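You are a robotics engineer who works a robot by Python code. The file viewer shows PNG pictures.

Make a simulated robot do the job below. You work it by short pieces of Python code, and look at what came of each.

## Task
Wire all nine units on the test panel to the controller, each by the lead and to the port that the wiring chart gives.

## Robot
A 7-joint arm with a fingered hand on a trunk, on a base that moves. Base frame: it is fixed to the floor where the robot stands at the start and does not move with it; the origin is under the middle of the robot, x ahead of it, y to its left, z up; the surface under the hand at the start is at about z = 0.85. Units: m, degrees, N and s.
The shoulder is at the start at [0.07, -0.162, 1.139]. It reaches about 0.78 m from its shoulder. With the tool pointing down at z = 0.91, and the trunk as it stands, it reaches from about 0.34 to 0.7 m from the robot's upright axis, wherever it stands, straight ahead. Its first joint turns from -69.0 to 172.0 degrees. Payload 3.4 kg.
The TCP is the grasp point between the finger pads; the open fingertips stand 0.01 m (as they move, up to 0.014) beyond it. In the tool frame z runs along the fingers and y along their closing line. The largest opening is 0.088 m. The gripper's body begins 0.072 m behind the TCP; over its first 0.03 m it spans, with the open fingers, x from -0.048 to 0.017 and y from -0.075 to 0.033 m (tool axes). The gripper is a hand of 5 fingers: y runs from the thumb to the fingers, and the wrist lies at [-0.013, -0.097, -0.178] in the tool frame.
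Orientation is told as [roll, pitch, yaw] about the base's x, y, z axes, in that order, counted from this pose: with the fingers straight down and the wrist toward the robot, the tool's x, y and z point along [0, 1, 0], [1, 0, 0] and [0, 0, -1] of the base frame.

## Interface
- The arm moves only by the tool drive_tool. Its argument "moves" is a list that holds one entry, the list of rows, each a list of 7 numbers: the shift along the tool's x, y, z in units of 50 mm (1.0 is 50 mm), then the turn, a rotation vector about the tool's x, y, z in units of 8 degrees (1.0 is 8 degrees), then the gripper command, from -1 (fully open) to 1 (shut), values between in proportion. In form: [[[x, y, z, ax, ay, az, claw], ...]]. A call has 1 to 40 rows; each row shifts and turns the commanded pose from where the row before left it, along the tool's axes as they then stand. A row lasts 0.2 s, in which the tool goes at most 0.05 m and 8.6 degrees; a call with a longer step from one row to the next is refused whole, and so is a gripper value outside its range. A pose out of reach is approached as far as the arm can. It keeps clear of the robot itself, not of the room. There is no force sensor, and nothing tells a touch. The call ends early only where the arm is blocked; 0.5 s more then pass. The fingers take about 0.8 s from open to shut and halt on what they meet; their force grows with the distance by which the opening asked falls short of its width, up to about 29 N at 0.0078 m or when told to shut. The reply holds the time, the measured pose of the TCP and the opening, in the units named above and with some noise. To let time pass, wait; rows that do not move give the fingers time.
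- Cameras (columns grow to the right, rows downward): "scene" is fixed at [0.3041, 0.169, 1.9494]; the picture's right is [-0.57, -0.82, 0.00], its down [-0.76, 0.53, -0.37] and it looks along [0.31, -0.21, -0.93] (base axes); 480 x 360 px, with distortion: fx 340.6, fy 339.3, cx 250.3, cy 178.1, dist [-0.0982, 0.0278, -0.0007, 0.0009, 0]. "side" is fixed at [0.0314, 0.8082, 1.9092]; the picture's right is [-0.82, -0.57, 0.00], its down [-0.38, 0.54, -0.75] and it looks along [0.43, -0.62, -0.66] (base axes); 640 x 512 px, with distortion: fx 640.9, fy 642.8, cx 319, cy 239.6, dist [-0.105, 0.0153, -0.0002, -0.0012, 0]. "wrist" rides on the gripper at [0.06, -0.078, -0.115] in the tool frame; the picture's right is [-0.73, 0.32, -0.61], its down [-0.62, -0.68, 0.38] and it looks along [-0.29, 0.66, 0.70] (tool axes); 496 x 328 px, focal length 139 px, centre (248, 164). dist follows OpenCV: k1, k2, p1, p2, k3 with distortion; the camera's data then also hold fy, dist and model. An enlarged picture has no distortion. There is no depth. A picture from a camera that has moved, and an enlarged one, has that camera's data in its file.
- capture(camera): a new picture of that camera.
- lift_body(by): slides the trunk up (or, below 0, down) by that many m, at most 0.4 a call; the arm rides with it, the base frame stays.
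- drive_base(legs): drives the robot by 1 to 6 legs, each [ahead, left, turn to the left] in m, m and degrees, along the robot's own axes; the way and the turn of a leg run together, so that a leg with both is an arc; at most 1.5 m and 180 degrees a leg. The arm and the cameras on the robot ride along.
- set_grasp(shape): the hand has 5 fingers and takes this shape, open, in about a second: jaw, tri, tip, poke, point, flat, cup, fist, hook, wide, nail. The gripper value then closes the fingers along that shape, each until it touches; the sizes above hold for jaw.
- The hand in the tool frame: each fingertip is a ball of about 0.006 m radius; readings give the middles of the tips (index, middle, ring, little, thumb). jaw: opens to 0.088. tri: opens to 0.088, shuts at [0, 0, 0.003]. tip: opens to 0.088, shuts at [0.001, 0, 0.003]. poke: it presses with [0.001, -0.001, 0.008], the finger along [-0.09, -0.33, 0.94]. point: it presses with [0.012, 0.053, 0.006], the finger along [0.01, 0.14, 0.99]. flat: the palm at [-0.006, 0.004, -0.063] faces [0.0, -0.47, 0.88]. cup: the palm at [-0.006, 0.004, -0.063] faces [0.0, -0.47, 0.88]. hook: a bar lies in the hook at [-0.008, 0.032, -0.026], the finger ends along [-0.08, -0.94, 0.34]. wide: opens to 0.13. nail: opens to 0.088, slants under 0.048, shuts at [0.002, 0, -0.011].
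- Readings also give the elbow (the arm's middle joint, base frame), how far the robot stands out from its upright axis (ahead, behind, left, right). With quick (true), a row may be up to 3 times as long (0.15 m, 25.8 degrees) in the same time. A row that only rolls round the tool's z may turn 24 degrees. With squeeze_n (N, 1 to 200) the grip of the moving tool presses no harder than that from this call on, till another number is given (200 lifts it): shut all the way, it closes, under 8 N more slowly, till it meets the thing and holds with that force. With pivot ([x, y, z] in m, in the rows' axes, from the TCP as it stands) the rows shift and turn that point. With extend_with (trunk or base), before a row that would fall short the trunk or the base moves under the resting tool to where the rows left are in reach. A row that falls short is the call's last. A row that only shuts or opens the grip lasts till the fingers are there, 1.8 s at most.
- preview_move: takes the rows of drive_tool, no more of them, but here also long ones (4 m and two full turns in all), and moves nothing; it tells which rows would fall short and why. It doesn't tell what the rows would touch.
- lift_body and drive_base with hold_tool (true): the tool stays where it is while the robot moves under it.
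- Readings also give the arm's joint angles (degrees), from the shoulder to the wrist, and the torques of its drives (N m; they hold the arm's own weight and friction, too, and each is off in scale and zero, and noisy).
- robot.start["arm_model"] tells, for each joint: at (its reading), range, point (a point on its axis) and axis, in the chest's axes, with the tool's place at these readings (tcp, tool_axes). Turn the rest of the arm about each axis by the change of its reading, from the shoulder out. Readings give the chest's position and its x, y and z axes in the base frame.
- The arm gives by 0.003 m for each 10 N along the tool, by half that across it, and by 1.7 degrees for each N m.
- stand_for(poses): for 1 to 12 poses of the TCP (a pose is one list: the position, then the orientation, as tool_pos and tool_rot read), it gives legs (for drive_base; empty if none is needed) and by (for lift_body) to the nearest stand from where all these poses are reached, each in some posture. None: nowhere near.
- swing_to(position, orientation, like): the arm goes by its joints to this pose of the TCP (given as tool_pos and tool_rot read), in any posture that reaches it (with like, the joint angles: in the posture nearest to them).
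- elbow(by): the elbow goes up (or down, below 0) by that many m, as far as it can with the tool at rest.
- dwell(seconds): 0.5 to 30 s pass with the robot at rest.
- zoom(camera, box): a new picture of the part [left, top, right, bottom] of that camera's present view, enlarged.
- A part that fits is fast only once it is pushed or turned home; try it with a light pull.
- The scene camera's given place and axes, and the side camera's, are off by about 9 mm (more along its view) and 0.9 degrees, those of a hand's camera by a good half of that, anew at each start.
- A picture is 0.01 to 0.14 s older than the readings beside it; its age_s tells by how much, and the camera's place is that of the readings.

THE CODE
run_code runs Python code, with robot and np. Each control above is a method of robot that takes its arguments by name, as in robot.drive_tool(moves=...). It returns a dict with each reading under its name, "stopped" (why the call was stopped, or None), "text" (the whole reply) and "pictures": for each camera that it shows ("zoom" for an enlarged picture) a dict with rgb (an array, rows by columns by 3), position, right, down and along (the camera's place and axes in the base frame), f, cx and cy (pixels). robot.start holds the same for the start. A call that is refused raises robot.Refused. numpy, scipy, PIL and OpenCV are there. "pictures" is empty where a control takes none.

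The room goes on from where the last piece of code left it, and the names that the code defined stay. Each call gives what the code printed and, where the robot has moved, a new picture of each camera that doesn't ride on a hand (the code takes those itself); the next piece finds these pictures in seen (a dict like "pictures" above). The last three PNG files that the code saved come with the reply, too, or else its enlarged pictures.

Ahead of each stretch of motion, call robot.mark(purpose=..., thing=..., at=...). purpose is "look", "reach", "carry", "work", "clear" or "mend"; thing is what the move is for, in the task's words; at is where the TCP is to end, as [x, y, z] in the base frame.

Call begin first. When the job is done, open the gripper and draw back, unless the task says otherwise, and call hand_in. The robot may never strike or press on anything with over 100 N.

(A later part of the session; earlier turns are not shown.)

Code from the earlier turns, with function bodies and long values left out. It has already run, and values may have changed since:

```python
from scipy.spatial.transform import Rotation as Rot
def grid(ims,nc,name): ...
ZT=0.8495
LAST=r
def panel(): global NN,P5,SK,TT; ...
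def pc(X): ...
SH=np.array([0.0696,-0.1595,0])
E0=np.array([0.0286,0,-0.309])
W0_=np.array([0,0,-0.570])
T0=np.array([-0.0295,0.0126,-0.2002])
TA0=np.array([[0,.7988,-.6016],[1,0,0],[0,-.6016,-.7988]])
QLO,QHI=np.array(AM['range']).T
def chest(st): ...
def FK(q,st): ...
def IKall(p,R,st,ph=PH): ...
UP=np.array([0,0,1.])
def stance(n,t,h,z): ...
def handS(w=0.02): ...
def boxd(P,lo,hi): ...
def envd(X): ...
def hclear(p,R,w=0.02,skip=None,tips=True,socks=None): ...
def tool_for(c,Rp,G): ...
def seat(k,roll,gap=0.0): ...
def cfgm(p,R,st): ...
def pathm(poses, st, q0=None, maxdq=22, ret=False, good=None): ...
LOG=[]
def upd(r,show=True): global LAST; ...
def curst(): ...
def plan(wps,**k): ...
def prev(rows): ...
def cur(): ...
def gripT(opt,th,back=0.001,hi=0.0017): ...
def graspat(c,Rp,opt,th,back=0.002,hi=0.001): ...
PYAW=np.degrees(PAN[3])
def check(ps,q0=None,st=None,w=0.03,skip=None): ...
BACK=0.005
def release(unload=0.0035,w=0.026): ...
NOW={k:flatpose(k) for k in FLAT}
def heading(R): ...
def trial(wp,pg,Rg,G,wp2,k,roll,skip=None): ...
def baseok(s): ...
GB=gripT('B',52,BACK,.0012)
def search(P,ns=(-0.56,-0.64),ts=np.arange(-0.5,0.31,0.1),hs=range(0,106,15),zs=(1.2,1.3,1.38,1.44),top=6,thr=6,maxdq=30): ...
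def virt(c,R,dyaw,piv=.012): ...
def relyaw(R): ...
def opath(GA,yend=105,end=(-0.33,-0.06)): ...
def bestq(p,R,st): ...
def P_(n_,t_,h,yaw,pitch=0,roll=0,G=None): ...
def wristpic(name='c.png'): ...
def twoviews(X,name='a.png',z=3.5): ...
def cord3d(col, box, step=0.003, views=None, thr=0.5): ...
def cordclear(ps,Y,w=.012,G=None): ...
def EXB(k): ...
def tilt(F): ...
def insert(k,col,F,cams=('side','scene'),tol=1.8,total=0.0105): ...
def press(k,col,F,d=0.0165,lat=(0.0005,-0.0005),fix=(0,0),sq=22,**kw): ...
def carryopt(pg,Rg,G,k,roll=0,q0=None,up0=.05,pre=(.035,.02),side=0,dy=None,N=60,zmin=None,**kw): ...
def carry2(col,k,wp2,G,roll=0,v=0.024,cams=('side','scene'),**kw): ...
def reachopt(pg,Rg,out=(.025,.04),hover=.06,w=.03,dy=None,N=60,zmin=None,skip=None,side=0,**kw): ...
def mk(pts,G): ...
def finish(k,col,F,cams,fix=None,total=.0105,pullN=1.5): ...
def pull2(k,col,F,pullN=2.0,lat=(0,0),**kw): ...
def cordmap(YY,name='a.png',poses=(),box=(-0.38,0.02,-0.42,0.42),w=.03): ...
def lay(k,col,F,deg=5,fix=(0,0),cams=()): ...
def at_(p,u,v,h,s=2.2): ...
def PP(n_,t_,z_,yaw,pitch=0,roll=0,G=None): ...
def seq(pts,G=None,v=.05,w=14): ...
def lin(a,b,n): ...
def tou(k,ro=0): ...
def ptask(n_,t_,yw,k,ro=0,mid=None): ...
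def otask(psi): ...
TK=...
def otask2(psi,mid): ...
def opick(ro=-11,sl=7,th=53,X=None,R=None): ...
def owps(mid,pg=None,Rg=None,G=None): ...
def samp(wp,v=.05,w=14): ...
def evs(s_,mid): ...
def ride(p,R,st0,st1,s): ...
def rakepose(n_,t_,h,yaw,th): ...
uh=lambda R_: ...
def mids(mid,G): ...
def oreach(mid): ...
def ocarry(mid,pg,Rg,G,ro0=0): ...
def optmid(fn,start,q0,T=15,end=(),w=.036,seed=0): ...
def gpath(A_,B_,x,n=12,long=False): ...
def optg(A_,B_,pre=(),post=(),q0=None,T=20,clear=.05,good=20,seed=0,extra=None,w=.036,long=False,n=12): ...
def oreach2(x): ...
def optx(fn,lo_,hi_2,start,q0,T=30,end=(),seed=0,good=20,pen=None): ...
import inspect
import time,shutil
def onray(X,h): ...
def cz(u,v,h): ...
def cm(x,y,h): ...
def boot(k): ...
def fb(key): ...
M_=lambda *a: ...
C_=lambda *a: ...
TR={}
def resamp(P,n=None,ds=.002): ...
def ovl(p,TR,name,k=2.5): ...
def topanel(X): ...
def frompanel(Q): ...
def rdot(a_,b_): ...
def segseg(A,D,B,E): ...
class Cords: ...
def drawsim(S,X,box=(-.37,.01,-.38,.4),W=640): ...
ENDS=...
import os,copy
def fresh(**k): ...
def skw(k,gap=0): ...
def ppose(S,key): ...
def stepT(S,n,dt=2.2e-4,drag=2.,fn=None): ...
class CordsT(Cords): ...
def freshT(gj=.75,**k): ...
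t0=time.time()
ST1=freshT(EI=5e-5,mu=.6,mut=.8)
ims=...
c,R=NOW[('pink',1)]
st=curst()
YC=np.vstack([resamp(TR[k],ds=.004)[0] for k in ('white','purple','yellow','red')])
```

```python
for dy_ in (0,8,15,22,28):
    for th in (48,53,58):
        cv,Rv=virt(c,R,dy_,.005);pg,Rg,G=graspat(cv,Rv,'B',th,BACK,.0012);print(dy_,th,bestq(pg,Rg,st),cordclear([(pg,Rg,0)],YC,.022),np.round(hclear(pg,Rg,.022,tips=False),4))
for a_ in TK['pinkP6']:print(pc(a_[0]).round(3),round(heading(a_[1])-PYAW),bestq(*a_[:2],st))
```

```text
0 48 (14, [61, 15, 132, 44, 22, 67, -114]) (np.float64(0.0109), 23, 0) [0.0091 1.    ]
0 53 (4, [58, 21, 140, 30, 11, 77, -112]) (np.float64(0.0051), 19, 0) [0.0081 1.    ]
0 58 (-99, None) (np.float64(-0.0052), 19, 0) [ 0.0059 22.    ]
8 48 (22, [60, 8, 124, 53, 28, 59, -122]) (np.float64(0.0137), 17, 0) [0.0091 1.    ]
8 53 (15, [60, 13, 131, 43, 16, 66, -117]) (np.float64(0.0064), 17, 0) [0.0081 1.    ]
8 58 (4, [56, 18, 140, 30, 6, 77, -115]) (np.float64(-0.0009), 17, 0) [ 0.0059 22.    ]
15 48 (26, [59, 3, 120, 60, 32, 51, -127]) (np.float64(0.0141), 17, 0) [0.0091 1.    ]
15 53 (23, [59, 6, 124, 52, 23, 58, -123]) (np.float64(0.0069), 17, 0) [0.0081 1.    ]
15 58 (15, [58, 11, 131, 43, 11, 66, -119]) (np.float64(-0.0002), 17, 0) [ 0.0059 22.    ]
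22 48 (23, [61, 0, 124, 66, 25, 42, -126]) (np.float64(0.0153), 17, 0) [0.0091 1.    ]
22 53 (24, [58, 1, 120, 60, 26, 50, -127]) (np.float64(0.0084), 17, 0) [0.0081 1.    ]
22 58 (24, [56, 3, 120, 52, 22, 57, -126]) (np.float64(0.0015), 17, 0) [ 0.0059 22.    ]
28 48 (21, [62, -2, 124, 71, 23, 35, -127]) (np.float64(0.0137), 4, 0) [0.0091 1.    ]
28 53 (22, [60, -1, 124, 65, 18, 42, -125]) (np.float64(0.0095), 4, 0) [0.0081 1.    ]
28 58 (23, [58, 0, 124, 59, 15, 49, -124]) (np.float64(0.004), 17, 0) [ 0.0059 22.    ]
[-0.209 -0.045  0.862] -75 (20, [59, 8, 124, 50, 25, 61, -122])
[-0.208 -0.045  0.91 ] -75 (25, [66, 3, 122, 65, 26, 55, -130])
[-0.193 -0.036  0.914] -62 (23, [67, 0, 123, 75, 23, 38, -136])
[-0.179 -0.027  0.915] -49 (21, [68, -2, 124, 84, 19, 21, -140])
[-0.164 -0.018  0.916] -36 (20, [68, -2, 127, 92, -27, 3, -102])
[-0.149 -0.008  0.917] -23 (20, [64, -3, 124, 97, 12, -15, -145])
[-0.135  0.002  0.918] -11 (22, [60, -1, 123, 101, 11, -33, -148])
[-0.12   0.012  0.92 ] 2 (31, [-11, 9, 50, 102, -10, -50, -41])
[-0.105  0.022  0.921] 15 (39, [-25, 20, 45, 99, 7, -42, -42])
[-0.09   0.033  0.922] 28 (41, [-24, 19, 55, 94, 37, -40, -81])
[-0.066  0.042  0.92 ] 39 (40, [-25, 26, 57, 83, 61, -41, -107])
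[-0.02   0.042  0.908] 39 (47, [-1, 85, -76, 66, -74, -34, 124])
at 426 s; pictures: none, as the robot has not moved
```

```python
cv,Rv=virt(c,R,15,.005);pg,Rg,G=graspat(cv,Rv,'B',52,BACK,.0012)
print([ (j['range']) for j in robot.start['arm_model']['joints']] if 'joints' in robot.start['arm_model'] else robot.start['arm_model'])
def listq(p_,R_,st,step=3):
    Q,m=cfgm(p_,R_,st)
    for b_ in range(len(Q)):
        k=np.where(m[b_]>3)[0]
        for i in k[::step]:print(b_,i,round(m[b_,i]),Q[b_,i].round().astype(int))
listq(pg,Rg,st);print('hover');listq(pg+UP*.08,Rg,st);print('now');listq(*cur(),st)
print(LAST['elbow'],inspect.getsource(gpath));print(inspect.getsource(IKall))
```

```text
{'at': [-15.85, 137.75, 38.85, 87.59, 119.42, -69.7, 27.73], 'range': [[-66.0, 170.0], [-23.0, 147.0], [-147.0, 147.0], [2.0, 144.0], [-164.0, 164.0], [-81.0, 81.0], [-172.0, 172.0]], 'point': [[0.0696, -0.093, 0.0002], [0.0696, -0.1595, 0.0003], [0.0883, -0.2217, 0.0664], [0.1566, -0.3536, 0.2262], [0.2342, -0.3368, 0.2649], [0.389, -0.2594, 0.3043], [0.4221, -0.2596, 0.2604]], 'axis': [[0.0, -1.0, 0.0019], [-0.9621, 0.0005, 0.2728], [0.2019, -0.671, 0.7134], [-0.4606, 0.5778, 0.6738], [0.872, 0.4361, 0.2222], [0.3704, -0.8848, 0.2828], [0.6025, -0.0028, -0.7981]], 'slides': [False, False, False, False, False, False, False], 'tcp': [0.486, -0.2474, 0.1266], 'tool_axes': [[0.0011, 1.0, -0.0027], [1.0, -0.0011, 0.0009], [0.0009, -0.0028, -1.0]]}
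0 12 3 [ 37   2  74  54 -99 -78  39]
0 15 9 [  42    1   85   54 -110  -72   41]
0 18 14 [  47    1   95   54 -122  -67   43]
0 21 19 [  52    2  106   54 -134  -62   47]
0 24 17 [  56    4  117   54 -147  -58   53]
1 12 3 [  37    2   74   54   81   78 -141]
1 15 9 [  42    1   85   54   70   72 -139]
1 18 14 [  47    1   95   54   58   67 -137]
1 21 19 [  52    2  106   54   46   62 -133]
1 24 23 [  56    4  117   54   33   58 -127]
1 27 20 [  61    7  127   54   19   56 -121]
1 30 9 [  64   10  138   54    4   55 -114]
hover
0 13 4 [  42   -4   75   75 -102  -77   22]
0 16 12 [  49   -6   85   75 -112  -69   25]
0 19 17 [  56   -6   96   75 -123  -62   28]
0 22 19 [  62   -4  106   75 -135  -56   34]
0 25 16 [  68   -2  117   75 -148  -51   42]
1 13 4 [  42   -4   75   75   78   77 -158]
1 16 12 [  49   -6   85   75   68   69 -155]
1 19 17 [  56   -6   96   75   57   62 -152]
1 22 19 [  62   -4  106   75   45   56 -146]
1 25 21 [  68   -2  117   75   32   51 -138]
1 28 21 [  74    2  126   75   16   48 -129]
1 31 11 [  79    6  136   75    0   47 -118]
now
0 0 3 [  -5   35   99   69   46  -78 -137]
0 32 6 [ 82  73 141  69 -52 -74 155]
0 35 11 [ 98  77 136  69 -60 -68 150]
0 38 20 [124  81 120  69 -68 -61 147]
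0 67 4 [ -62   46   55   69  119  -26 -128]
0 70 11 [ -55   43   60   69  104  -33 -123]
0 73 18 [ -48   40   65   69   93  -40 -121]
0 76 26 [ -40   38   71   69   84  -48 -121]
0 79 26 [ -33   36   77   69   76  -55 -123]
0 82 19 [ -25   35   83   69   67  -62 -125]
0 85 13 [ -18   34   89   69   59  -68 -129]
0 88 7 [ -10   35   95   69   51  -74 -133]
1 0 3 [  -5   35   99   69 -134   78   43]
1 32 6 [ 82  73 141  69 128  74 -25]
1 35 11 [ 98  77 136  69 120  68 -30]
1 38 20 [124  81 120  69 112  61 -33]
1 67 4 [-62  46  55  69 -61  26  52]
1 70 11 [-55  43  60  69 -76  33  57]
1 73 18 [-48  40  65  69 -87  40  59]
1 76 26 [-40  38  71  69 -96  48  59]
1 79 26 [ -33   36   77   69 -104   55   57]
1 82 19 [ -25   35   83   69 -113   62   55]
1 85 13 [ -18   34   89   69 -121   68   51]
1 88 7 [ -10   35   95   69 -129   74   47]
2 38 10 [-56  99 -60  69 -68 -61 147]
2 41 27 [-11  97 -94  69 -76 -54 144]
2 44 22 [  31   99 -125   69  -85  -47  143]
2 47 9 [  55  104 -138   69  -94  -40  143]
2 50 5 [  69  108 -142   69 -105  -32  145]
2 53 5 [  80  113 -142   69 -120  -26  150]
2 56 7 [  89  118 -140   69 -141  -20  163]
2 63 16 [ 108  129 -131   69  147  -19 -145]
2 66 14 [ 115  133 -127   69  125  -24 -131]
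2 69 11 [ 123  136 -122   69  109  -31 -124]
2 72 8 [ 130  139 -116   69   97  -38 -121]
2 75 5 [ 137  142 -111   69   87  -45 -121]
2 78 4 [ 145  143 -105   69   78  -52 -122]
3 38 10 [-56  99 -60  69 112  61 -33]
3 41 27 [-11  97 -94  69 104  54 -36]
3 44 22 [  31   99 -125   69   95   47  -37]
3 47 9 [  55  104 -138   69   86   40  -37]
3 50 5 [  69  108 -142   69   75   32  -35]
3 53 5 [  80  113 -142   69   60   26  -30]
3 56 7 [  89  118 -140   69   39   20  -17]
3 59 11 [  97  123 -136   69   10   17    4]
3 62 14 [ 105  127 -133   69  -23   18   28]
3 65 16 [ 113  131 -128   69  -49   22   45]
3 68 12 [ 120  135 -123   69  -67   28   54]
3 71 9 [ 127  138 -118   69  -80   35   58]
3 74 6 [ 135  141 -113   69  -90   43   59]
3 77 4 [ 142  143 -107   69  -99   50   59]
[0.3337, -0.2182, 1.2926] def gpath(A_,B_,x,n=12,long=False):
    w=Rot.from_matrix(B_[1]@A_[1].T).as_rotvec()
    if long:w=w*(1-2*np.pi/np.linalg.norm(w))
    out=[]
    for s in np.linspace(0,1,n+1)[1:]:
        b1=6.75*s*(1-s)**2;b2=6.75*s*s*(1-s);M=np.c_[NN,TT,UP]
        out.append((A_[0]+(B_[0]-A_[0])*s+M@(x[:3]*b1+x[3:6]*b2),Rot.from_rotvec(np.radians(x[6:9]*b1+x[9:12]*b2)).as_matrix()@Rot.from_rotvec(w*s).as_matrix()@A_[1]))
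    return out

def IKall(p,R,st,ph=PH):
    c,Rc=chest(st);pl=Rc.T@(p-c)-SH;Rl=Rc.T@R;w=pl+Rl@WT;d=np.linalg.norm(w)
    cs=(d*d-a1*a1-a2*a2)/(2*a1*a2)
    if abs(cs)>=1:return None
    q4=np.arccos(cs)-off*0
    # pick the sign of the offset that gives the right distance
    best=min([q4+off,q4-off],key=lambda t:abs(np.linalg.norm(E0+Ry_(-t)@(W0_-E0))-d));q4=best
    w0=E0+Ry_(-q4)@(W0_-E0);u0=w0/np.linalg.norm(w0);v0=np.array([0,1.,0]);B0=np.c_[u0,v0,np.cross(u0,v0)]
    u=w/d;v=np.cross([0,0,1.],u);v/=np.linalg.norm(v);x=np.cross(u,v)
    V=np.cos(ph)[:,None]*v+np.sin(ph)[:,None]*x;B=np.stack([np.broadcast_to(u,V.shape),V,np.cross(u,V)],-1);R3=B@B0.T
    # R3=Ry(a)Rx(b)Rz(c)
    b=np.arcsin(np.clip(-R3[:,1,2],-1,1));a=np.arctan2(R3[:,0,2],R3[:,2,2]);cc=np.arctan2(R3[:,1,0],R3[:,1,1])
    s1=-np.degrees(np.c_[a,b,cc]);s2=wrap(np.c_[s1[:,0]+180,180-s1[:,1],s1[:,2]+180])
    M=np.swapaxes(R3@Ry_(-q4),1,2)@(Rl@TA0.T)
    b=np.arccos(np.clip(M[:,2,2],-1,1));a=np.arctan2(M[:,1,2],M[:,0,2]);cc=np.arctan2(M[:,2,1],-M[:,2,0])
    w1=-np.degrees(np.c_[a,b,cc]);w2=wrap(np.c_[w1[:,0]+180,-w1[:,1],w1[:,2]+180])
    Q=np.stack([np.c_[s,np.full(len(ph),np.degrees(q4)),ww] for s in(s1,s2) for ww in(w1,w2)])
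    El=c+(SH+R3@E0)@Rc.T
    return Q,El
at 426 s; pictures: none, as the robot has not moved
```

```python
print(type(LOG),len(LOG));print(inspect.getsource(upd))
for e in LOG[-22:]:
    try:
        if isinstance(e,dict):print(round(e.get('time',0),1) if 'time' in e else '',np.round(e['joint angles']).astype(int),pc(np.array(e['tool_pos'])).round(3),np.round(e['tool_rot']))
        else:print(str(e)[:250])
    except Exception as ex:print(ex,list(e.keys()));break
p,R_=cur();print(robot.preview_move(moves=[[[0,0,-.5,0,0,0,0]]])['text'])
```

```text
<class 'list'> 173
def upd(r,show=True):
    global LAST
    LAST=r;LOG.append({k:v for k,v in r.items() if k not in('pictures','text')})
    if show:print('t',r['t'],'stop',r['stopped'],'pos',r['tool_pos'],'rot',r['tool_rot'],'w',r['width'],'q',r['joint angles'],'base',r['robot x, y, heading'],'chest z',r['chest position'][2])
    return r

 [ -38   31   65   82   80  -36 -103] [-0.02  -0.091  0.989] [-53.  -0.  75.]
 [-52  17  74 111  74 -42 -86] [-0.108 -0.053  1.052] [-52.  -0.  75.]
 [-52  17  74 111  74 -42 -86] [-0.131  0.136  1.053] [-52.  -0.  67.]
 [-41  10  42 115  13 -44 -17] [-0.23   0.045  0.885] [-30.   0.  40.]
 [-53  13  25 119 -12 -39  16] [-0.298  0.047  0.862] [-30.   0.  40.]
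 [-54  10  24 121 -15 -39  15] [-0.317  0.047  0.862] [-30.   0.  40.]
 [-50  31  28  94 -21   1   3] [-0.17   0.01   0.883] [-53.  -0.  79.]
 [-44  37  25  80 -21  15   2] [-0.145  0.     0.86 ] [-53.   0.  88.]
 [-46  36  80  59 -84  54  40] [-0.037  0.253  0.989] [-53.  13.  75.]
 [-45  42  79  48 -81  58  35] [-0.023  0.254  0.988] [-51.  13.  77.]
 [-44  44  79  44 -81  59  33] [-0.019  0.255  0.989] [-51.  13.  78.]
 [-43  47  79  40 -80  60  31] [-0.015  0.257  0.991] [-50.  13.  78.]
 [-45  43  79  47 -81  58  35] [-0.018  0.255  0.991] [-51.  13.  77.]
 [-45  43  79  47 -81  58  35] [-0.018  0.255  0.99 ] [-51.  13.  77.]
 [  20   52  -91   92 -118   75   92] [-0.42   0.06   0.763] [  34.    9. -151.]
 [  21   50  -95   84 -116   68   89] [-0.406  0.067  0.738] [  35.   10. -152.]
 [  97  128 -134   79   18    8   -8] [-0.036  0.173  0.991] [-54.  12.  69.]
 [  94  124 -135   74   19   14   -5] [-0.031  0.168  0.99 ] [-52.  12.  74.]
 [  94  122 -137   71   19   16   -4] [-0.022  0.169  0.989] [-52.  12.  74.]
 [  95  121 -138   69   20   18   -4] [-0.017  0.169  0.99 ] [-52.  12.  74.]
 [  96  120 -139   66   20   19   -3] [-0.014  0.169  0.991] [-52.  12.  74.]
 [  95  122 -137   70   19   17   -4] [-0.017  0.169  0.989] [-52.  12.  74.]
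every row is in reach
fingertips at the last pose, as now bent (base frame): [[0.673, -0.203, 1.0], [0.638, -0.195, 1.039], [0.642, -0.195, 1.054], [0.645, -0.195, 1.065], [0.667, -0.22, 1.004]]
at 426 s; pictures: scene, side
```

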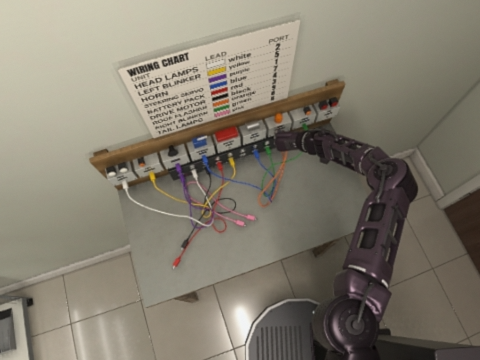

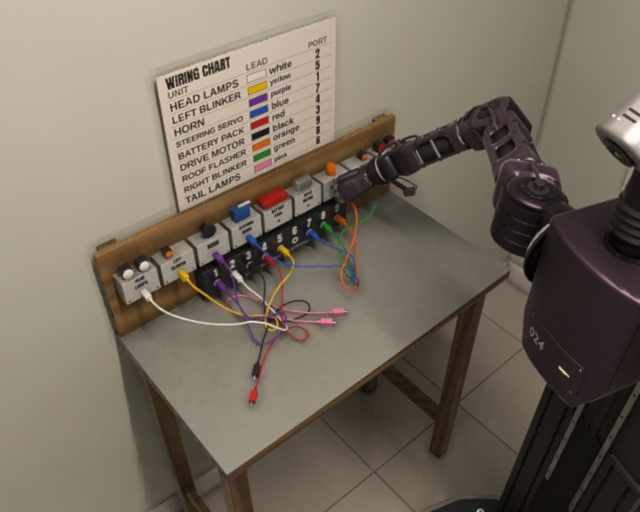

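```python
from scipy.optimize import minimize
p,R_=cur();q0=np.array(LAST['joint angles']);st=curst()
A_=(p-NN*.035+UP*.035,R_);B_=(pg+UP*.07,Rg)
def nearq(p_,Rr,q,st):
    Q,m=cfgm(p_,Rr,st);Q=Q.reshape(-1,7);m=m.ravel();d=np.abs(Q-q).sum(1)+1e4*(m<2);return Q[d.argmin()]
qA=nearq(*A_,q0,st);print(qA.round())
for qT in ([62,-4,106,75,45,56,-146],[56,-6,96,75,-123,-62,28]):
    qB=nearq(*B_,np.array(qT),st);print('to',qB.round())
    for s in np.linspace(0,1,9):
        a_,b_,S_,E_,W_=FK(qA+(qB-qA)*s,st);print('  ',pc(a_).round(2),pc(E_).round(2),pc(W_).round(2),round(hclear(a_,b_,.03)[0],3))
o=optg(A_,B_,pre=[(p,R_)],post=[(pg,Rg)],q0=q0,T=25);print(len(o));
for e in o[:3]:print(np.round(e[0],1),e[1],e[2].round(2),e[3:])
```

```text
[  83.  129. -127.   85.   25.   12.   -9.]
to [  61.   -4.  107.   73.   45.   56. -144.]
   [-0.05  0.17  1.03] [-0.38  0.29  1.33] [-0.19  0.24  1.16] 0.029
   [ 0.02 -0.08  1.23] [-0.31  0.22  1.34] [-0.11  0.07  1.27] 0.01
   [-0.05 -0.25  1.45] [-0.27  0.14  1.34] [-0.11 -0.07  1.38] 0.073
   [-0.14 -0.26  1.63] [-0.26  0.06  1.33] [-0.15 -0.13  1.47] 0.128
   [-0.17 -0.15  1.72] [-0.26 -0.02  1.31] [-0.17 -0.14  1.52] 0.161
   [-0.1  -0.02  1.67] [-0.29 -0.08  1.28] [-0.15 -0.12  1.5 ] 0.118
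   [-0.02  0.04  1.47] [-0.33 -0.14  1.24] [-0.12 -0.13  1.4 ] 0.056
   [-0.03  0.01  1.19] [-0.39 -0.19  1.2 ] [-0.13 -0.16  1.23] 0.057
   [-0.21 -0.05  0.93] [-0.47 -0.21  1.17] [-0.24 -0.21  1.05] 0.072
to [  55.   -5.   96.   73. -123.  -62.   30.]
   [-0.05  0.17  1.03] [-0.38  0.29  1.33] [-0.19  0.24  1.16] 0.029
   [ 0.05 -0.04  1.19] [-0.31  0.22  1.34] [-0.11  0.07  1.26] -0.011
   [ 0.04 -0.21  1.37] [-0.27  0.14  1.34] [-0.11 -0.07  1.36] -0.002
   [-0.02 -0.27  1.54] [-0.26  0.05  1.32] [-0.15 -0.15  1.44] 0.07
   [-0.03 -0.22  1.63] [-0.26 -0.02  1.3 ] [-0.17 -0.18  1.49] 0.101
   [ 0.01 -0.13  1.58] [-0.29 -0.09  1.26] [-0.16 -0.17  1.47] 0.06
   [ 0.05 -0.07  1.39] [-0.34 -0.14  1.22] [-0.13 -0.17  1.39] -0.016
   [-0.02 -0.05  1.14] [-0.4  -0.18  1.18] [-0.14 -0.18  1.23] 0.039
   [-0.21 -0.05  0.93] [-0.49 -0.2   1.14] [-0.24 -0.21  1.05] 0.072
0
at 426 s; pictures: none, as the robot has not moved
```

```python
for k in ('red','black','pinkU9'):
    print(k,[(pc(a_[0]).round(2).tolist(),round(heading(a_[1])-PYAW)) for a_ in TK[k][::3]])
for k,s_ in [('red',(-.56,-.1,45,1.38)),('red',(-.56,0,60,1.38)),('black',(-.56,-.1,45,1.38)),('black',(-.56,0,60,1.38)),('pinkP6',(-.56,0,60,1.38)),('pinkU9',(-.73,.2,90,1.3))]:
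    m,qs=pathm([a_[:2] for a_ in TK[k]],stance(*s_),ret=True,good=25,maxdq=30);print(k,s_,round(m),None if qs is None else (qs[0].round(),qs[len(qs)//2].round(),qs[-1].round()))
out=[]
for n_ in (-.56,-.64,-.74,-.84):
    for t_ in np.arange(-.6,.41,.1):
        if not baseok((n_-.001,t_)):continue
        for h_ in range(-30,151,15):
            for z_ in (1.1,1.2,1.3,1.4,1.45):
                Q,m=cfgm(pg,Rg,stance(n_,t_,h_,z_))
                if Q is None:continue
                m=np.where(Q[...,2]<20,m,-99);i=np.unravel_index(m.argmax(),m.shape)
                if m[i]>10:out.append((round(m[i]),n_,round(t_,2),h_,z_,Q[i].round().astype(int).tolist()))
out.sort(reverse=True);print(len(out));
for o_ in out[:10]:print(o_)
for o_ in [a_ for a_ in out if a_[2]>-.25][:10]:print(o_)
```

```text
red [([-0.26, -0.27, 0.86], 169), ([-0.22, -0.2, 0.93], 140), ([-0.16, -0.11, 0.97], 98), ([-0.1, -0.03, 1.0], 56)]
black [([-0.22, -0.23, 0.86], 164), ([-0.19, -0.15, 0.93], 136), ([-0.14, -0.05, 0.97], 96), ([-0.09, 0.06, 1.0], 55)]
pinkU9 [([-0.2, -0.01, 0.86], -66), ([-0.17, 0.08, 0.94], -38), ([-0.12, 0.21, 0.97], 4), ([-0.07, 0.34, 1.0], 44)]
red (-0.56, -0.1, 45, 1.38) 20 (array([  54.,   32., -123.,   60.,  -18.,   61.,  -29.]), array([-42.,  41.,  15., 106., -69.,  49.,  24.]), array([ -33.,   19.,   42.,  107., -105.,   42.,   68.]))
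red (-0.56, 0, 60, 1.38) 19 (array([  55.,   33., -127.,   51.,   -1.,   62.,  -32.]), array([-43.,  31.,  21., 110., -80.,  43.,  36.]), array([ -40.,   17.,   40.,  113., -124.,   29.,   91.]))
black (-0.56, -0.1, 45, 1.38) 15 (array([  55.,   37., -129.,   55.,   -9.,   66.,  -37.]), array([-47.,  40.,  25.,  98., -61.,  58.,  15.]), array([-43.,  26.,  47.,  96., -80.,  40.,  49.]))
black (-0.56, 0, 60, 1.38) 15 (array([  51.,   40., -123.,   50.,   -2.,   66.,  -35.]), array([-50.,  30.,  30., 105., -68.,  49.,  24.]), array([-46.,  15.,  51., 105., -93.,  33.,  63.]))
pinkP6 (-0.56, 0, 60, 1.38) -99 None
pinkU9 (-0.73, 0.2, 90, 1.3) 15 (array([  61.,   19.,  128.,   51.,   23.,   60., -126.]), array([  33.,    7.,  114.,  116.,   -2.,  -51., -101.]), array([ -51.,   31.,  106.,   41.,  100.,  -66., -145.]))
504
(48, -0.64, np.float64(-0.1), 120, 1.4, [-18, 57, -99, 64, 103, -33, 118])
(47, -0.56, np.float64(-0.0), 135, 1.4, [-15, 59, -98, 73, -66, 34, -59])
(47, -0.74, np.float64(-0.6), 45, 1.2, [-13, 93, -77, 61, 45, -34, 90])
(46, -0.64, np.float64(0.1), 135, 1.2, [-19, 96, -101, 96, -48, 35, -88])
(46, -0.74, np.float64(-0.3), 90, 1.3, [-19, 77, -101, 73, 68, -32, 125])
(46, -0.74, np.float64(-0.5), 60, 1.2, [-14, 97, -94, 78, 43, -35, 116])
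(45, -0.74, np.float64(-0.4), 75, 1.3, [-13, 78, -102, 67, 57, -35, 121])
(44, -0.56, np.float64(-0.0), 135, 1.3, [-20, 76, -96, 100, -84, 28, -42])
(44, -0.56, np.float64(-0.1), 135, 1.4, [-22, 50, -100, 73, -78, 23, -46])
(44, -0.64, np.float64(-0.1), 120, 1.3, [-22, 75, -99, 93, -99, 29, -41])
(48, -0.64, np.float64(-0.1), 120, 1.4, [-18, 57, -99, 64, 103, -33, 118])
(47, -0.56, np.float64(-0.0), 135, 1.4, [-15, 59, -98, 73, -66, 34, -59])
(46, -0.64, np.float64(0.1), 135, 1.2, [-19, 96, -101, 96, -48, 35, -88])
(44, -0.56, np.float64(-0.0), 135, 1.3, [-20, 76, -96, 100, -84, 28, -42])
(44, -0.56, np.float64(-0.1), 135, 1.4, [-22, 50, -100, 73, -78, 23, -46])
(44, -0.64, np.float64(-0.1), 120, 1.3, [-22, 75, -99, 93, -99, 29, -41])
(44, -0.64, np.float64(-0.2), 105, 1.4, [-15, 58, -101, 68, -103, 37, -45])
(43, -0.56, np.float64(-0.1), 120, 1.4, [-12, 58, -100, 81, -98, 38, -35])
(42, -0.56, np.float64(-0.0), 150, 1.4, [-24, 49, -103, 63, -25, 27, -91])
(42, -0.56, np.float64(-0.0), 135, 1.45, [-12, 48, -102, 54, -51, 38, -73])
at 426 s; pictures: none, as the robot has not moved
```

```python
G6=gripT('B',53,BACK,.0012);PK=samp([(pg,Rg),(pg+UP*.045,Rg),PP(-.17,-.005,ZT+.095,-62,0,-3,G6),PP(-.10,.04,ZT+.09,-5,0,-10,G6),tool_for(*seat('P6',-10,.03),G6),tool_for(*seat('P6',-10,0),G6)])
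print(len(PK))
_cf=cfgm
def cfgm_up(p_,R_,st):
    Q,m=_cf(p_,R_,st)
    return (None,None) if Q is None else (Q,np.where(Q[...,2]<10,m,-99))
cfgm=cfgm_up;t0=time.time()
try:o=search(PK,ns=(-.58,-.65,-.72,-.8),ts=np.arange(-.3,.31,.075),hs=range(60,141,10),zs=(1.2,1.28,1.36,1.44),top=0,maxdq=26)
finally:cfgm=_cf
print(time.time()-t0,len(o))
for e in o[:14]:
    m,qs=pathm(PK,stance(*e[1:]),ret=True,good=25,maxdq=26);print(e,qs[0].round(),qs[len(qs)//2].round(),qs[-1].round())
```

```text
12
2.975752830505371 5
(9, -0.72, np.float64(0.0), 90, 1.2) [-53. 111. -28. 100.  91. -67. 112.] [  0. 120. -99. 133.  -3. -71. 117.] [  74.  134. -137.   80. -113.  -25.  144.]
(9, -0.72, np.float64(-0.22), 60, 1.2) [-59. 115. -19. 110.  65. -72. 117.] [-24. 121. -84. 125. -29. -71. 125.] [ -12.   96. -101.   56.  -86.  -69.  155.]
(8, -0.72, np.float64(-0.07), 80, 1.2) [-54. 112. -24. 106.  82. -71. 117.] [ -7. 120. -94. 133. -12. -73. 119.] [  11.  101. -132.   76.  -69.  -70.  146.]
(8, -0.72, np.float64(-0.15), 70, 1.2) [-55. 113. -22. 109.  72. -72. 118.] [ -6. 120. -96. 130. -22. -71. 117.] [   8.   99. -125.   67.  -78.  -69.  149.]
(7, -0.72, np.float64(0.08), 100, 1.2) [-51. 108. -30.  91. 101. -69. 105.] [  10.  122. -102.  130.    8.  -68.  111.] [  74.  138. -138.   82.  -98.  -22.  134.]
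at 426 s; pictures: none, as the robot has not moved
```

```python
def arcm(p_,R_,st,lo3=-95,hi3=50):
    Q,m=cfgm(p_,R_,st)
    if Q is None:return -99,None
    best=(-99,None)
    for b_ in range(4):
        q=Q[b_];n=len(q);i0=np.where((q[:,2]*np.roll(q[:,2],-1)<=0)&(np.abs(q[:,2])<30)&(m[b_]>0))[0]
        for i in i0:
            idx=[i]
            for d in (1,-1):
                j=i
                for _ in range(n):
                    k=(j+d)%n
                    if np.abs(q[k]-q[j]).max()>45:j=None;break
                    j=k;idx.append(j)
                    if q[j,2]<lo3 or q[j,2]>hi3:break
                if j is None:idx=None;break
            if idx:
                idx=sorted(idx,key=lambda j:q[j,2]);mm=m[b_,idx].min()
                if mm>best[0]:best=(mm,q[idx])
    return best
out=[]
for n_ in (-.1,-.15,-.2,-.25,-.3):
    for t_ in (-.05,0,.05,.1,.15):
        for h_ in (.12,.18):
            for yw in (20,0,-20,-40,-60):
                for pt in (0,15,30):
                    m,q=arcm(*PP(n_,t_,ZT+h_,yw,pt,0,G6),st)
                    if m>5:out.append((round(m),n_,t_,h_,yw,pt,q[0].round().astype(int).tolist(),q[-1].round().astype(int).tolist()))
out.sort(reverse=True);print(len(out))
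for o_ in out[:8]:print(o_)
print()
for o_ in [a_ for a_ in out if a_[4]<=0 and a_[5]<=15][:16]:print(o_)
```

```text
0
at 426 s; pictures: none, as the robot has not moved
```

```python
def fullq(p_,R_,st,step=4):
    Q,m=cfgm(p_,R_,st);Q2,El=IKall(p_,R_,st)
    for i in range(0,Q.shape[1],step):print(i,round(m[0,i]),round(m[1,i]),round(m[2,i]),round(m[3,i]),Q[0,i].round().astype(int),pc(El[i]).round(2))
fullq(*PP(-.2,.0,ZT+.15,0,0,0,G6),st);print();fullq(*PP(-.2,-.02,ZT+.12,-70,0,0,G6),st)
```

```text
0 -99 -99 -99 -99 [   0   -6   86  127   49  -81 -113] [-0.57  0.04  1.02]
4 -99 -99 -99 -99 [  13   -6   96  127   44  -92 -124] [-0.55 -0.03  1.02]
8 -99 -99 -99 -99 [  26   -3  107  127   38 -102 -135] [-0.52 -0.08  1.04]
12 -29 -29 -76 -76 [  38    1  116  127   29 -110 -148] [-0.48 -0.12  1.08]
16 -35 -35 -65 -65 [  49    8  124  127   18 -116 -164] [-0.43 -0.15  1.12]
20 -38 -38 -54 -54 [  60   16  131  127    5 -119  180] [-0.39 -0.16  1.17]
24 -38 -38 -44 -44 [  70   25  137  127   -9 -119  162] [-0.35 -0.15  1.22]
28 -34 -34 -34 -34 [  80   35  141  127  -21 -115  146] [-0.31 -0.12  1.26]
32 -27 -27 -27 -27 [  91   45  143  127  -32 -108  131] [-0.28 -0.08  1.31]
36 -18 -18 -18 -18 [103  56 142 127 -40 -99 119] [-0.26 -0.03  1.34]
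40 -8 -8 -8 -8 [121  66 136 127 -46 -89 108] [-0.26  0.03  1.37]
44 4 4 4 4 [152  74 115 127 -50 -77  98] [-0.27  0.1   1.38]
48 -91 -91 15 15 [-157   75   76  127  -52  -66   87] [-0.29  0.16  1.37]
52 -53 -53 15 15 [-119   69   48  127  -51  -54   76] [-0.32  0.22  1.35]
56 -32 -32 6 6 [-98  59  39 127 -47 -42  63] [-0.35  0.26  1.33]
60 -19 -19 4 4 [-85  49  37 127 -38 -32  45] [-0.4   0.29  1.29]
64 -8 -8 5 1 [-74  38  38 127 -17 -25  16] [-0.44  0.31  1.24]
68 3 -4 -5 -5 [-63  28  42 127  12 -24 -21] [-0.49  0.3   1.19]
72 13 13 -14 -14 [-53  19  47 127  34 -30 -53] [-0.53  0.28  1.14]
76 17 17 -23 -23 [-43  10  54 127  46 -40 -73] [-0.56  0.24  1.1 ]
80 -99 -99 -99 -99 [-32   3  61 127  51 -51 -87] [-0.58  0.19  1.06]
84 -99 -99 -99 -99 [-20  -2  71 127  52 -63 -98] [-0.58  0.13  1.03]
88 -99 -99 -99 -99 [  -7   -6   81  127   50  -75 -108] [-0.58  0.07  1.02]

0 -99 -99 -99 -99 [  0   0  37 113 -52 -78 -10] [-0.55  0.02  1.02]
4 -99 -99 -99 -99 [  8  -9  48 113 -56 -67 -19] [-0.58 -0.03  1.02]
8 -99 -99 -99 -99 [ 18 -17  60 113 -59 -55 -28] [-0.59 -0.09  1.04]
12 -99 -99 -99 -99 [ 30 -21  75 113 -60 -42 -37] [-0.6  -0.14  1.07]
16 0 0 -134 -134 [ 43 -23  90 113 -57 -30 -50] [-0.59 -0.19  1.11]
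20 2 2 -136 -136 [ 57 -21 105 113 -45 -19 -72] [-0.57 -0.22  1.16]
24 6 -12 -140 -140 [  69  -17  119  113   -4  -12 -121] [-0.54 -0.25  1.2 ]
28 -3 14 -148 -148 [  79   -9  132  113   41  -18 -175] [-0.5  -0.26  1.25]
32 4 4 -157 -157 [ 87   0 143 113  56 -29 161] [-0.45 -0.25  1.29]
36 -6 -6 -23 -23 [ 94  10 153 113  60 -41 147] [-0.41 -0.23  1.32]
40 -14 -14 -15 -15 [ 99  21 161 113  59 -53 138] [-0.36 -0.19  1.34]
44 -23 -23 -12 -12 [102  33 170 113  57 -65 129] [-0.32 -0.15  1.35]
48 -32 -32 -10 -10 [104  45 179 113  52 -77 120] [-0.29 -0.1   1.35]
52 -22 -22 -12 -12 [ 102   58 -169  113   46  -88  111] [-0.27 -0.04  1.33]
56 -16 -16 -22 -22 [  92   69 -150  113   39  -97  100] [-0.26  0.01  1.31]
60 -24 -24 -56 -56 [  58   77 -107  113   29 -105   88] [-0.26  0.06  1.27]
64 -30 -30 -106 -106 [   8   74  -48  113   17 -111   74] [-0.28  0.1   1.23]
68 -32 -32 -32 -32 [ -11   64  -19  113    4 -113   59] [-0.31  0.13  1.18]
72 -32 -32 -32 -32 [ -16   52   -5  113   -9 -113   44] [-0.35  0.14  1.13]
76 -28 -28 -28 -28 [ -16   40    5  113  -22 -109   29] [-0.39  0.14  1.09]
80 -22 -22 -22 -22 [ -14   27   14  113  -33 -103   16] [-0.44  0.12  1.06]
84 -13 -13 -17 -17 [-10  16  23 113 -42 -94   4] [-0.49  0.09  1.03]
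88 -99 -99 -99 -99 [ -4   5  32 113 -49 -84  -6] [-0.53  0.05  1.02]
at 426 s; pictures: none, as the robot has not moved
```

```python
def FKv(Q,st):
    q=np.radians(Q);c,Rc=chest(st);R3=Rc@Rot.from_euler('YXZ',-q[:,:3]).as_matrix();S=c+Rc@SH;E=S+R3@E0;R4=R3@Rot.from_euler('y',-q[:,3:4]).as_matrix();W=E+R4@(W0_-E0)
    R7=R4@Rot.from_euler('ZYZ',-q[:,4:]).as_matrix();return W+R7@T0,R7@TA0,S,E,W
print(np.abs(FKv(qA[None],st)[0][0]-FK(qA,st)[0]).max())
HS=handS(.03)[[0,5,4,15,17,19,21,22]]
def jcost(QQ,st,ret=False,n=8,cl=.05,zmin=.1):
    Q=np.vstack([QQ[:1]]+[a_+(b_-a_)*np.linspace(0,1,n+1)[1:,None] for a_,b_ in zip(QQ,QQ[1:])]);P,Rr,S_,E,W=FKv(Q,st)
    L=np.sqrt((np.diff(P,axis=0)**2).sum(1)+1e-8).sum();an=np.degrees(np.arccos(np.clip((np.einsum('nij,nij->n',Rr[1:],Rr[:-1])-1)/2,-1,1-1e-9))).sum()
    X=P[:,None]+np.einsum('nij,kj->nki',Rr,HS[:,:3]);d=(envd(X.reshape(-1,3)).reshape(len(P),-1)-HS[:,3]).min(1);hz=(X[...,2]-HS[:,3]).min(1)-ZT
    c,Rc=chest(st);Pa=np.stack([E,(E+W)/2,W,E*.7+S_*.3,P],1).reshape(-1,3);Lc=(Pa-c)@Rc;ds=np.minimum(boxd(Lc,[-.15,-.13,-.45],[.13,.13,.05]),boxd(Lc,[-.12,-.08,0],[.17,.08,.45]));de=envd(np.vstack([E,(E+W)/2]))
    s=np.linspace(0,1,len(P));ramp=np.minimum(1,np.minimum(s,1-s)*8+.4)
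    pen=3000*(np.maximum(0,cl*ramp-d)**2).sum()+3000*(np.maximum(0,zmin*ramp-hz)**2).sum()+3000*(np.maximum(0,.09-ds)**2).sum()+3000*(np.maximum(0,.1-de)**2).sum()+.01*(np.maximum(0,10-np.minimum(QQ-QLO,QHI-QQ))**2).sum()
    J=L+an*.002+.0006*np.abs(np.diff(QQ,axis=0)).max(1).sum()+pen
    return (J,L,an,pen,Q,P,Rr,d,hz) if ret else J
QB,mB=cfgm(*B_,st);res_={}
rng=np.random.default_rng(0);t0=time.time()
guess=np.array([[-11,97,-94,80,60,30,-36],[-45,60,-20,95,20,0,0],[-20,15,50,105,-20,-30,0.]])
for K in (2,3):
    for qT in ([62,-4,106,75,45,56,-146],[56,-6,96,75,-123,-62,28]):
        qB=nearq(*B_,np.array(qT),st);best=None
        for tr in range(3):
            g=(guess if K==3 else np.array([[-25,85,-70,85,50,20,-30],[-35,30,30,100,0,-20,0.]]))+rng.normal(size=(K,7))*np.array([10,10,10,10,60,30,60])*(tr>0)
            r=minimize(lambda x:jcost(np.vstack([qA,x.reshape(K,7)*50,qB]),st),g.ravel()/50,method='L-BFGS-B',options=dict(maxiter=80))
            if best is None or r.fun<best.fun:best=r
        QQ=np.vstack([qA,best.x.reshape(K,7)*50,qB]);o=jcost(QQ,st,True);res_[K,qT[4]]=QQ;print(K,np.round(o[:4],2),round(time.time()-t0));print(QQ.round().astype(int));print([pc(a_).round(2).tolist() for a_ in o[5][::4]])
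```

```text
0.0
2 [  1.57   0.91 235.8    0.  ] 9
[[  83  129 -127   85   25   12   -9]
 [ -36  114  -60   94  115   71  -26]
 [  14   15   16   71   87   71 -106]
 [  61   -4  107   73   45   56 -144]]
[[-0.05, 0.17, 1.03], [-0.04, 0.04, 1.13], [-0.06, -0.03, 1.07], [-0.07, -0.17, 1.09], [-0.1, -0.16, 1.02], [-0.08, -0.04, 1.05], [-0.21, -0.05, 0.93]]
2 [  1.63   1.02 224.68   0.01] 16
[[  83  129 -127   85   25   12   -9]
 [  23  112  -91  127  -11  -71   46]
 [   9   36   -1   87  -45  -72  -33]
 [  55   -5   96   73 -123  -62   30]]
[[-0.05, 0.17, 1.03], [-0.07, 0.14, 1.05], [-0.13, 0.07, 1.08], [-0.11, -0.23, 1.11], [-0.07, -0.18, 1.07], [-0.05, -0.03, 1.11], [-0.21, -0.05, 0.93]]
3 [  1.67   0.98 236.88   0.01] 29
[[  83  129 -127   85   25   12   -9]
 [  48  119 -109   96   60   12  -20]
 [ -56   95   24  101   29  -71   17]
 [   4   16   49  125  -13  -57  -61]
 [  61   -4  107   73   45   56 -144]]
[[-0.05, 0.17, 1.03], [-0.06, 0.13, 1.04], [-0.09, 0.09, 1.03], [-0.06, -0.06, 1.05], [-0.07, -0.09, 1.06], [-0.05, -0.1, 1.14], [-0.09, -0.06, 1.18], [-0.02, 0.03, 1.18], [-0.21, -0.05, 0.93]]
3 [  1.24   0.7  171.97   0.  ] 44
[[  83  129 -127   85   25   12   -9]
 [  33  114 -111   89   75   30  -27]
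 [ -35   99  -13   87   50  -21   12]
 [   2   20   23   95  -32  -71  -13]
 [  55   -5   96   73 -123  -62   30]]
[[-0.05, 0.17, 1.03], [-0.06, 0.14, 1.04], [-0.08, 0.12, 1.02], [-0.06, -0.01, 1.0], [-0.07, -0.09, 0.98], [-0.06, -0.14, 0.97], [-0.12, -0.12, 0.96], [-0.1, 0.0, 1.0], [-0.21, -0.05, 0.93]]
at 426 s; pictures: none, as the robot has not moved
```

```python
def stz(z):s=list(st);s[3]=z;return s
for z_ in (1.327,1.36,1.39,1.42):
    m,qs=pathm(PK,stz(z_),ret=True,good=25,maxdq=26);print('z',z_,'pinkP6',round(m),None if qs is None else (qs[0].round(),qs[-1].round()))
    out=[]
    for n_ in (-.12,-.16,-.2):
        for t_ in (-.2,-.15,-.1,-.05,0,.05):
            for h_ in (.11,.15):
                for yw in (-10,-25,-40,-55):
                    for pt in (0,15):
                        m,q=arcm(*PP(n_,t_,ZT+h_,yw,pt,0,G6),stz(z_),hi3=30)
                        if m>3:out.append((round(m),n_,t_,h_,yw,pt,q[0].round().astype(int).tolist(),q[-1].round().astype(int).tolist()))
    out.sort(reverse=True)
    for t_ in (-.2,-.15,-.1,-.05,0,.05):
        for o_ in [a_ for a_ in out if a_[2]==t_][:1]:print('   ',o_)
```

```text
z 1.327 pinkP6 10 (array([  59.,    6.,  124.,   54.,   24.,   56., -123.]), array([   8.,   25.,   86.,   66.,   42.,  -62., -141.]))
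    (25, -0.12, -0.2, 0.15, -10, 0, [58, 82, -98, 105, -4, -56, 51], [2, 17, 31, 105, 3, -55, -53])
    (25, -0.12, -0.15, 0.11, -10, 0, [55, 83, -107, 104, -16, -56, 65], [-11, 22, 30, 104, 6, -45, -43])
    (13, -0.12, -0.1, 0.11, -25, 0, [48, 84, -100, 107, -7, -68, 67], [-13, 20, 31, 107, -10, -52, -26])
    (4, -0.12, -0.05, 0.11, -40, 0, [69, 84, -124, 108, 3, -77, 75], [-16, 22, 30, 108, -20, -63, -10])
z 1.36 pinkP6 13 (array([  53.,   10.,  126.,   39.,   22.,   62., -117.]), array([  10.,   26.,   90.,   57.,   43.,  -58., -149.]))
    (28, -0.12, -0.2, 0.11, -10, 15, [61, 77, -108, 92, -2, -38, 64], [2, 21, 31, 92, 16, -53, -51])
    (31, -0.12, -0.15, 0.11, -10, 15, [47, 84, -97, 97, -10, -37, 69], [-10, 28, 31, 97, 23, -50, -44])
    (27, -0.12, -0.1, 0.11, -25, 15, [58, 86, -111, 101, -4, -49, 76], [-15, 27, 31, 101, 9, -54, -23])
    (15, -0.12, -0.05, 0.11, -25, 0, [33, 85, -95, 104, -15, -66, 78], [-25, 24, 30, 104, -11, -44, -14])
    (7, -0.12, 0, 0.11, -40, 0, [53, 85, -118, 104, -3, -74, 84], [-26, 24, 31, 104, -20, -54, -2])
z 1.39 pinkP6 -99 None
    (34, -0.12, -0.2, 0.11, -10, 15, [50, 73, -98, 86, -6, -36, 67], [2, 20, 31, 86, 16, -47, -52])
    (36, -0.12, -0.15, 0.11, -10, 15, [48, 79, -103, 91, -16, -36, 77], [-8, 24, 32, 91, 22, -45, -49])
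    (32, -0.12, -0.1, 0.11, -25, 15, [53, 81, -111, 96, -7, -49, 83], [-13, 24, 32, 96, 7, -48, -26])
    (23, -0.12, -0.05, 0.11, -40, 15, [40, 83, -99, 98, 1, -58, 86], [-17, 24, 32, 98, -4, -55, -7])
    (14, -0.12, 0, 0.11, -25, 0, [37, 83, -111, 99, -22, -67, 91], [-33, 25, 31, 99, -14, -34, -6])
    (9, -0.12, 0.05, 0.11, -40, 0, [28, 84, -102, 99, -10, -72, 93], [-35, 27, 30, 99, -22, -46, 11])
z 1.42 pinkP6 -99 None
    (39, -0.12, -0.2, 0.11, -10, 15, [49, 69, -102, 80, -12, -35, 76], [4, 17, 33, 80, 16, -42, -58])
    (41, -0.12, -0.15, 0.11, -10, 15, [47, 75, -106, 85, -21, -36, 85], [-7, 23, 30, 85, 23, -39, -52])
    (38, -0.12, -0.1, 0.11, -10, 15, [41, 79, -106, 88, -30, -38, 94], [-17, 26, 32, 88, 30, -36, -51])
    (31, -0.12, -0.05, 0.11, -25, 15, [43, 81, -110, 92, -18, -48, 96], [-23, 28, 30, 92, 9, -38, -19])
    (26, -0.12, 0, 0.11, -40, 15, [28, 83, -96, 94, -8, -55, 97], [-27, 28, 30, 94, -4, -45, 3])
    (22, -0.12, 0.05, 0.11, -55, 15, [33, 83, -103, 93, 3, -59, 103], [-29, 29, 31, 93, -9, -54, 18])
at 426 s; pictures: none, as the robot has not moved
```

```python
for z_ in (1.327,1.36):
    out=[]
    for n_ in (-.12,-.14,-.16,-.18):
        for t_ in (-.18,-.15,-.12,-.09):
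            for h_ in (.14,.17):
                for yw in (-10,-20,-30,-40,-50):
                    for pt in (0,10,20):
                        for ro in (-15,0,15):
                            m,q=arcm(*PP(n_,t_,ZT+h_,yw,pt,ro,G6),stz(z_),lo3=-120,hi3=40)
                            if m>8:out.append((round(m),n_,t_,h_,yw,pt,ro,q[0].round().astype(int).tolist(),q[-1].round().astype(int).tolist()))
    out.sort(reverse=True);print(z_)
    for t_ in (-.18,-.15,-.12,-.09):
        for n_ in (-.12,-.14,-.16):
            for o_ in [a_ for a_ in out if a_[2]==t_ and a_[1]==n_][:1]:print('   ',o_)
```

```text
1.327
    (22, -0.12, -0.18, 0.14, -10, 0, 0, [79, 82, -125, 106, -8, -56, 59], [5, 9, 42, 106, 7, -54, -69])
    (15, -0.14, -0.18, 0.14, -20, 10, 0, [87, 81, -128, 109, 7, -59, 61], [9, 8, 40, 109, -2, -66, -55])
    (14, -0.16, -0.18, 0.14, -10, 10, 0, [84, 85, -127, 113, 0, -53, 57], [4, 8, 41, 113, 9, -67, -63])
    (15, -0.12, -0.15, 0.14, -20, 0, 0, [79, 82, -126, 108, -3, -66, 62], [4, 8, 41, 108, -5, -55, -57])
    (12, -0.14, -0.15, 0.14, -10, 0, -15, [83, 84, -125, 111, 8, -61, 38], [5, 8, 40, 111, -2, -69, -73])
    (9, -0.12, -0.12, 0.14, -20, 0, -15, [81, 85, -123, 108, 13, -64, 41], [6, 10, 42, 108, -9, -69, -66])
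1.36
    (27, -0.12, -0.18, 0.14, -10, 10, 15, [66, 81, -120, 100, -27, -52, 92], [-3, 14, 40, 100, 22, -41, -55])
    (25, -0.14, -0.18, 0.14, -10, 10, 15, [67, 81, -122, 104, -26, -56, 90], [-3, 9, 41, 104, 21, -42, -57])
    (15, -0.16, -0.18, 0.17, -10, 10, 15, [80, 85, -132, 113, -22, -59, 84], [-5, 8, 40, 113, 17, -49, -53])
    (22, -0.12, -0.15, 0.14, -30, 20, 15, [73, 82, -123, 103, -5, -59, 93], [-1, 12, 40, 103, 0, -52, -26])
    (21, -0.14, -0.15, 0.14, -10, 10, 15, [68, 85, -126, 106, -30, -56, 93], [-10, 12, 42, 106, 24, -41, -55])
    (20, -0.16, -0.15, 0.14, -10, 10, 15, [67, 84, -126, 110, -30, -61, 92], [-12, 9, 41, 110, 22, -41, -53])
    (20, -0.12, -0.12, 0.14, -10, 0, -15, [77, 84, -127, 105, 1, -54, 46], [-1, 12, 42, 105, 4, -61, -71])
    (19, -0.14, -0.12, 0.14, -10, 0, -15, [78, 84, -128, 109, 0, -58, 47], [-3, 10, 40, 109, 2, -62, -70])
    (11, -0.16, -0.12, 0.14, -20, 10, 15, [62, 85, -122, 113, -23, -70, 92], [-14, 7, 40, 113, 7, -42, -37])
    (16, -0.12, -0.09, 0.14, -20, 0, -15, [76, 85, -126, 106, 6, -61, 49], [-2, 12, 42, 106, -5, -63, -61])
    (14, -0.14, -0.09, 0.14, -20, 0, -15, [76, 84, -127, 110, 5, -65, 51], [-4, 9, 41, 110, -6, -64, -60])
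at 426 s; pictures: none, as the robot has not moved
```

```python
YB=cord3d('blue',(-.2,-.03,-.1,.13,ZT,ZT+.14),step=.004);YO=cord3d('orange',(-.2,-.03,.03,.2,ZT,ZT+.14),step=.004);YG=cord3d('green',(-.2,-.03,.03,.27,ZT,ZT+.14),step=.004);YA=np.vstack([YC,YB,YO,YG])
out=[]
for n_ in (-.13,-.15,-.17):
    for t_ in (-.15,-.13,-.11,-.09):
        for h_ in (.085,.1):
            for yw in (-15,-25,-35,-45):
                for pt in (0,10,20):
                    for ro in (-15,0,15):
                        P_=PP(n_,t_,ZT+h_,yw,pt,ro,G6);m,q=arcm(*P_,st,lo3=-125,hi3=40)
                        if m>10:out.append((round(m),n_,t_,h_,yw,pt,ro,round(q[:,1].max()),cordclear([(*P_,0)],YA,.024)[0],q[0].round().astype(int).tolist(),q[-1].round().astype(int).tolist()))
out.sort(reverse=True)
for t_ in (-.15,-.13,-.11,-.09):
    for n_ in (-.13,-.15,-.17):
        for o_ in [a_ for a_ in out if a_[2]==t_ and a_[1]==n_][:2]:print('   ',o_)
```

```text
(20, -0.13, -0.15, 0.1, -15, 10, 15, 83, np.float64(0.0249), [68, 82, -127, 104, -25, -60, 94], [-7, 10, 42, 104, 17, -40, -50])
    (20, -0.13, -0.15, 0.085, -15, 20, 15, 85, np.float64(0.0179), [70, 83, -127, 100, -24, -48, 101], [-7, 15, 42, 100, 24, -46, -45])
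    (19, -0.15, -0.15, 0.085, -15, 20, 15, 85, np.float64(0.0306), [70, 83, -128, 105, -24, -52, 100], [-9, 12, 41, 105, 21, -46, -43])
    (17, -0.15, -0.15, 0.1, -15, 10, 15, 83, np.float64(0.0422), [68, 81, -128, 107, -24, -64, 93], [-9, 8, 41, 107, 14, -40, -48])
    (18, -0.17, -0.15, 0.085, -15, 20, 15, 84, np.float64(0.0277), [70, 83, -129, 108, -23, -56, 99], [-9, 8, 42, 108, 20, -48, -45])
    (21, -0.13, -0.13, 0.1, -25, 10, 0, 83, np.float64(0.0318), [75, 82, -126, 105, 1, -59, 71], [1, 9, 42, 105, -1, -58, -48])
    (18, -0.13, -0.13, 0.085, -15, 0, 0, 80, np.float64(0.0287), [67, 79, -126, 103, -15, -63, 74], [-5, 8, 42, 103, 4, -43, -60])
    (16, -0.15, -0.13, 0.085, -25, 20, 15, 84, np.float64(0.0343), [72, 82, -131, 107, -15, -61, 101], [-8, 9, 42, 107, 8, -47, -32])
    (14, -0.15, -0.13, 0.085, -35, 20, 0, 82, np.float64(0.0386), [81, 80, -131, 105, 10, -58, 80], [1, 10, 40, 105, -5, -66, -33])
    (16, -0.17, -0.13, 0.085, -25, 20, 0, 85, np.float64(0.0321), [74, 84, -126, 110, 2, -55, 76], [-4, 9, 41, 110, 6, -65, -41])
    (20, -0.13, -0.11, 0.085, -15, 10, 15, 85, np.float64(0.0399), [63, 84, -127, 103, -32, -61, 101], [-15, 13, 42, 103, 21, -34, -47])
    (19, -0.13, -0.11, 0.085, -15, 0, -15, 82, np.float64(0.0367), [74, 80, -128, 104, 2, -59, 53], [-3, 10, 40, 104, -3, -58, -64])
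    (18, -0.15, -0.11, 0.085, -25, 10, 0, 84, np.float64(0.0398), [70, 82, -125, 108, -4, -63, 76], [-5, 7, 42, 108, 0, -56, -45])
    (16, -0.15, -0.11, 0.085, -15, 10, 15, 85, np.float64(0.0369), [61, 84, -126, 107, -31, -65, 99], [-17, 11, 41, 107, 18, -34, -44])
    (13, -0.17, -0.11, 0.085, -15, 10, 0, 86, np.float64(0.0408), [75, 85, -134, 112, -14, -59, 77], [-12, 9, 41, 112, 12, -54, -53])
    (11, -0.17, -0.11, 0.085, -15, 10, -15, 86, np.float64(0.0362), [76, 84, -128, 111, 7, -55, 51], [-4, 9, 41, 111, 4, -70, -63])
    (15, -0.13, -0.09, 0.085, -35, 10, 0, 83, np.float64(0.046), [73, 82, -127, 105, 4, -65, 79], [-3, 10, 42, 105, -9, -58, -35])
    (13, -0.13, -0.09, 0.085, -25, 0, -15, 81, np.float64(0.0392), [76, 79, -130, 104, 9, -65, 57], [0, 8, 41, 104, -13, -60, -56])
    (11, -0.15, -0.09, 0.085, -35, 10, 0, 83, np.float64(0.0387), [73, 81, -128, 109, 3, -69, 80], [-5, 7, 40, 109, -11, -59, -33])
    (10, -0.15, -0.09, 0.085, -25, 10, -15, 85, np.float64(0.033), [77, 84, -128, 107, 13, -57, 54], [-2, 11, 41, 107, -2, -71, -54])
    (12, -0.17, -0.09, 0.085, -15, 10, 15, 86, np.float64(0.0429), [57, 85, -126, 111, -34, -69, 100], [-22, 9, 41, 111, 19, -33, -43])
at 426 s; pictures: 2523_zoom.png, 2524_zoom.png, 2525_zoom.png
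```

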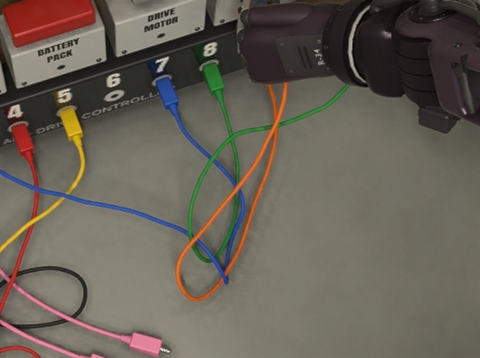

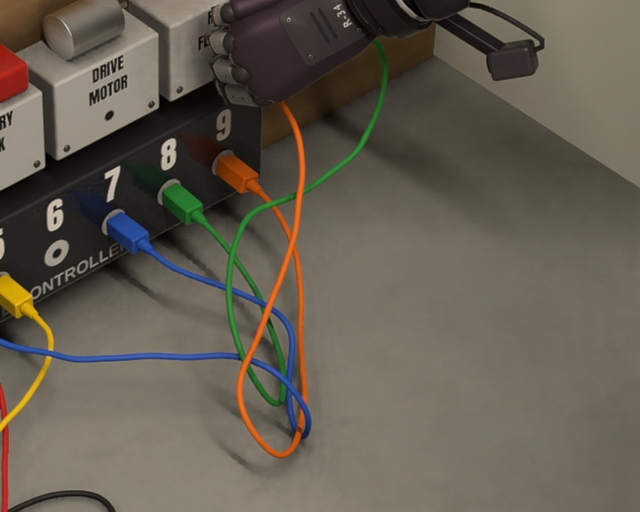

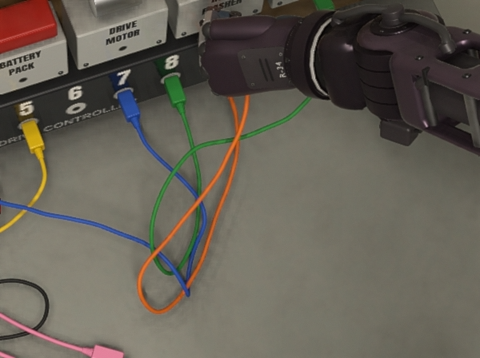

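```python
release(0.001,0.024)
p,R_=cur();M_1=PP(-.135,-.125,ZT+.088,-22,6,-3,G6);print(arcm(*M_1,curst(),lo3=-125,hi3=40)[0])
wp=[(p-NN*.03+UP*.035,R_),PP(-.10,.05,ZT+.17,-8,2,0,G6),PP(-.13,-.07,ZT+.13,-18,5,-2,G6),M_1]
ps,rows=plan(wp);qs=check(ps,skip='U7');print(prev(rows));print(cordclear(ps[4:],YA,.024),qs[::3].round() if qs is not None else None)
```

```text
16.45822153978318
rows 15 clear 0.0188 sphere 0 row 0 margin 13 [ -4.  78. -38. 105.  -3. -60.  51.]
every row is in reach
(np.float64(0.0289), 6, 4) [[  96.  126. -131.   74.   -4.   15.   14.]
 [  91.  132. -125.   96.  -63.    0.   77.]
 [  65.  117. -122.  110.  -46.  -33.   83.]
 [  29.  101.  -90.  115.  -21.  -52.   78.]
 [  -4.   86.  -45.  109.   -5.  -59.   61.]]
at 427 s; pictures: scene, side
```

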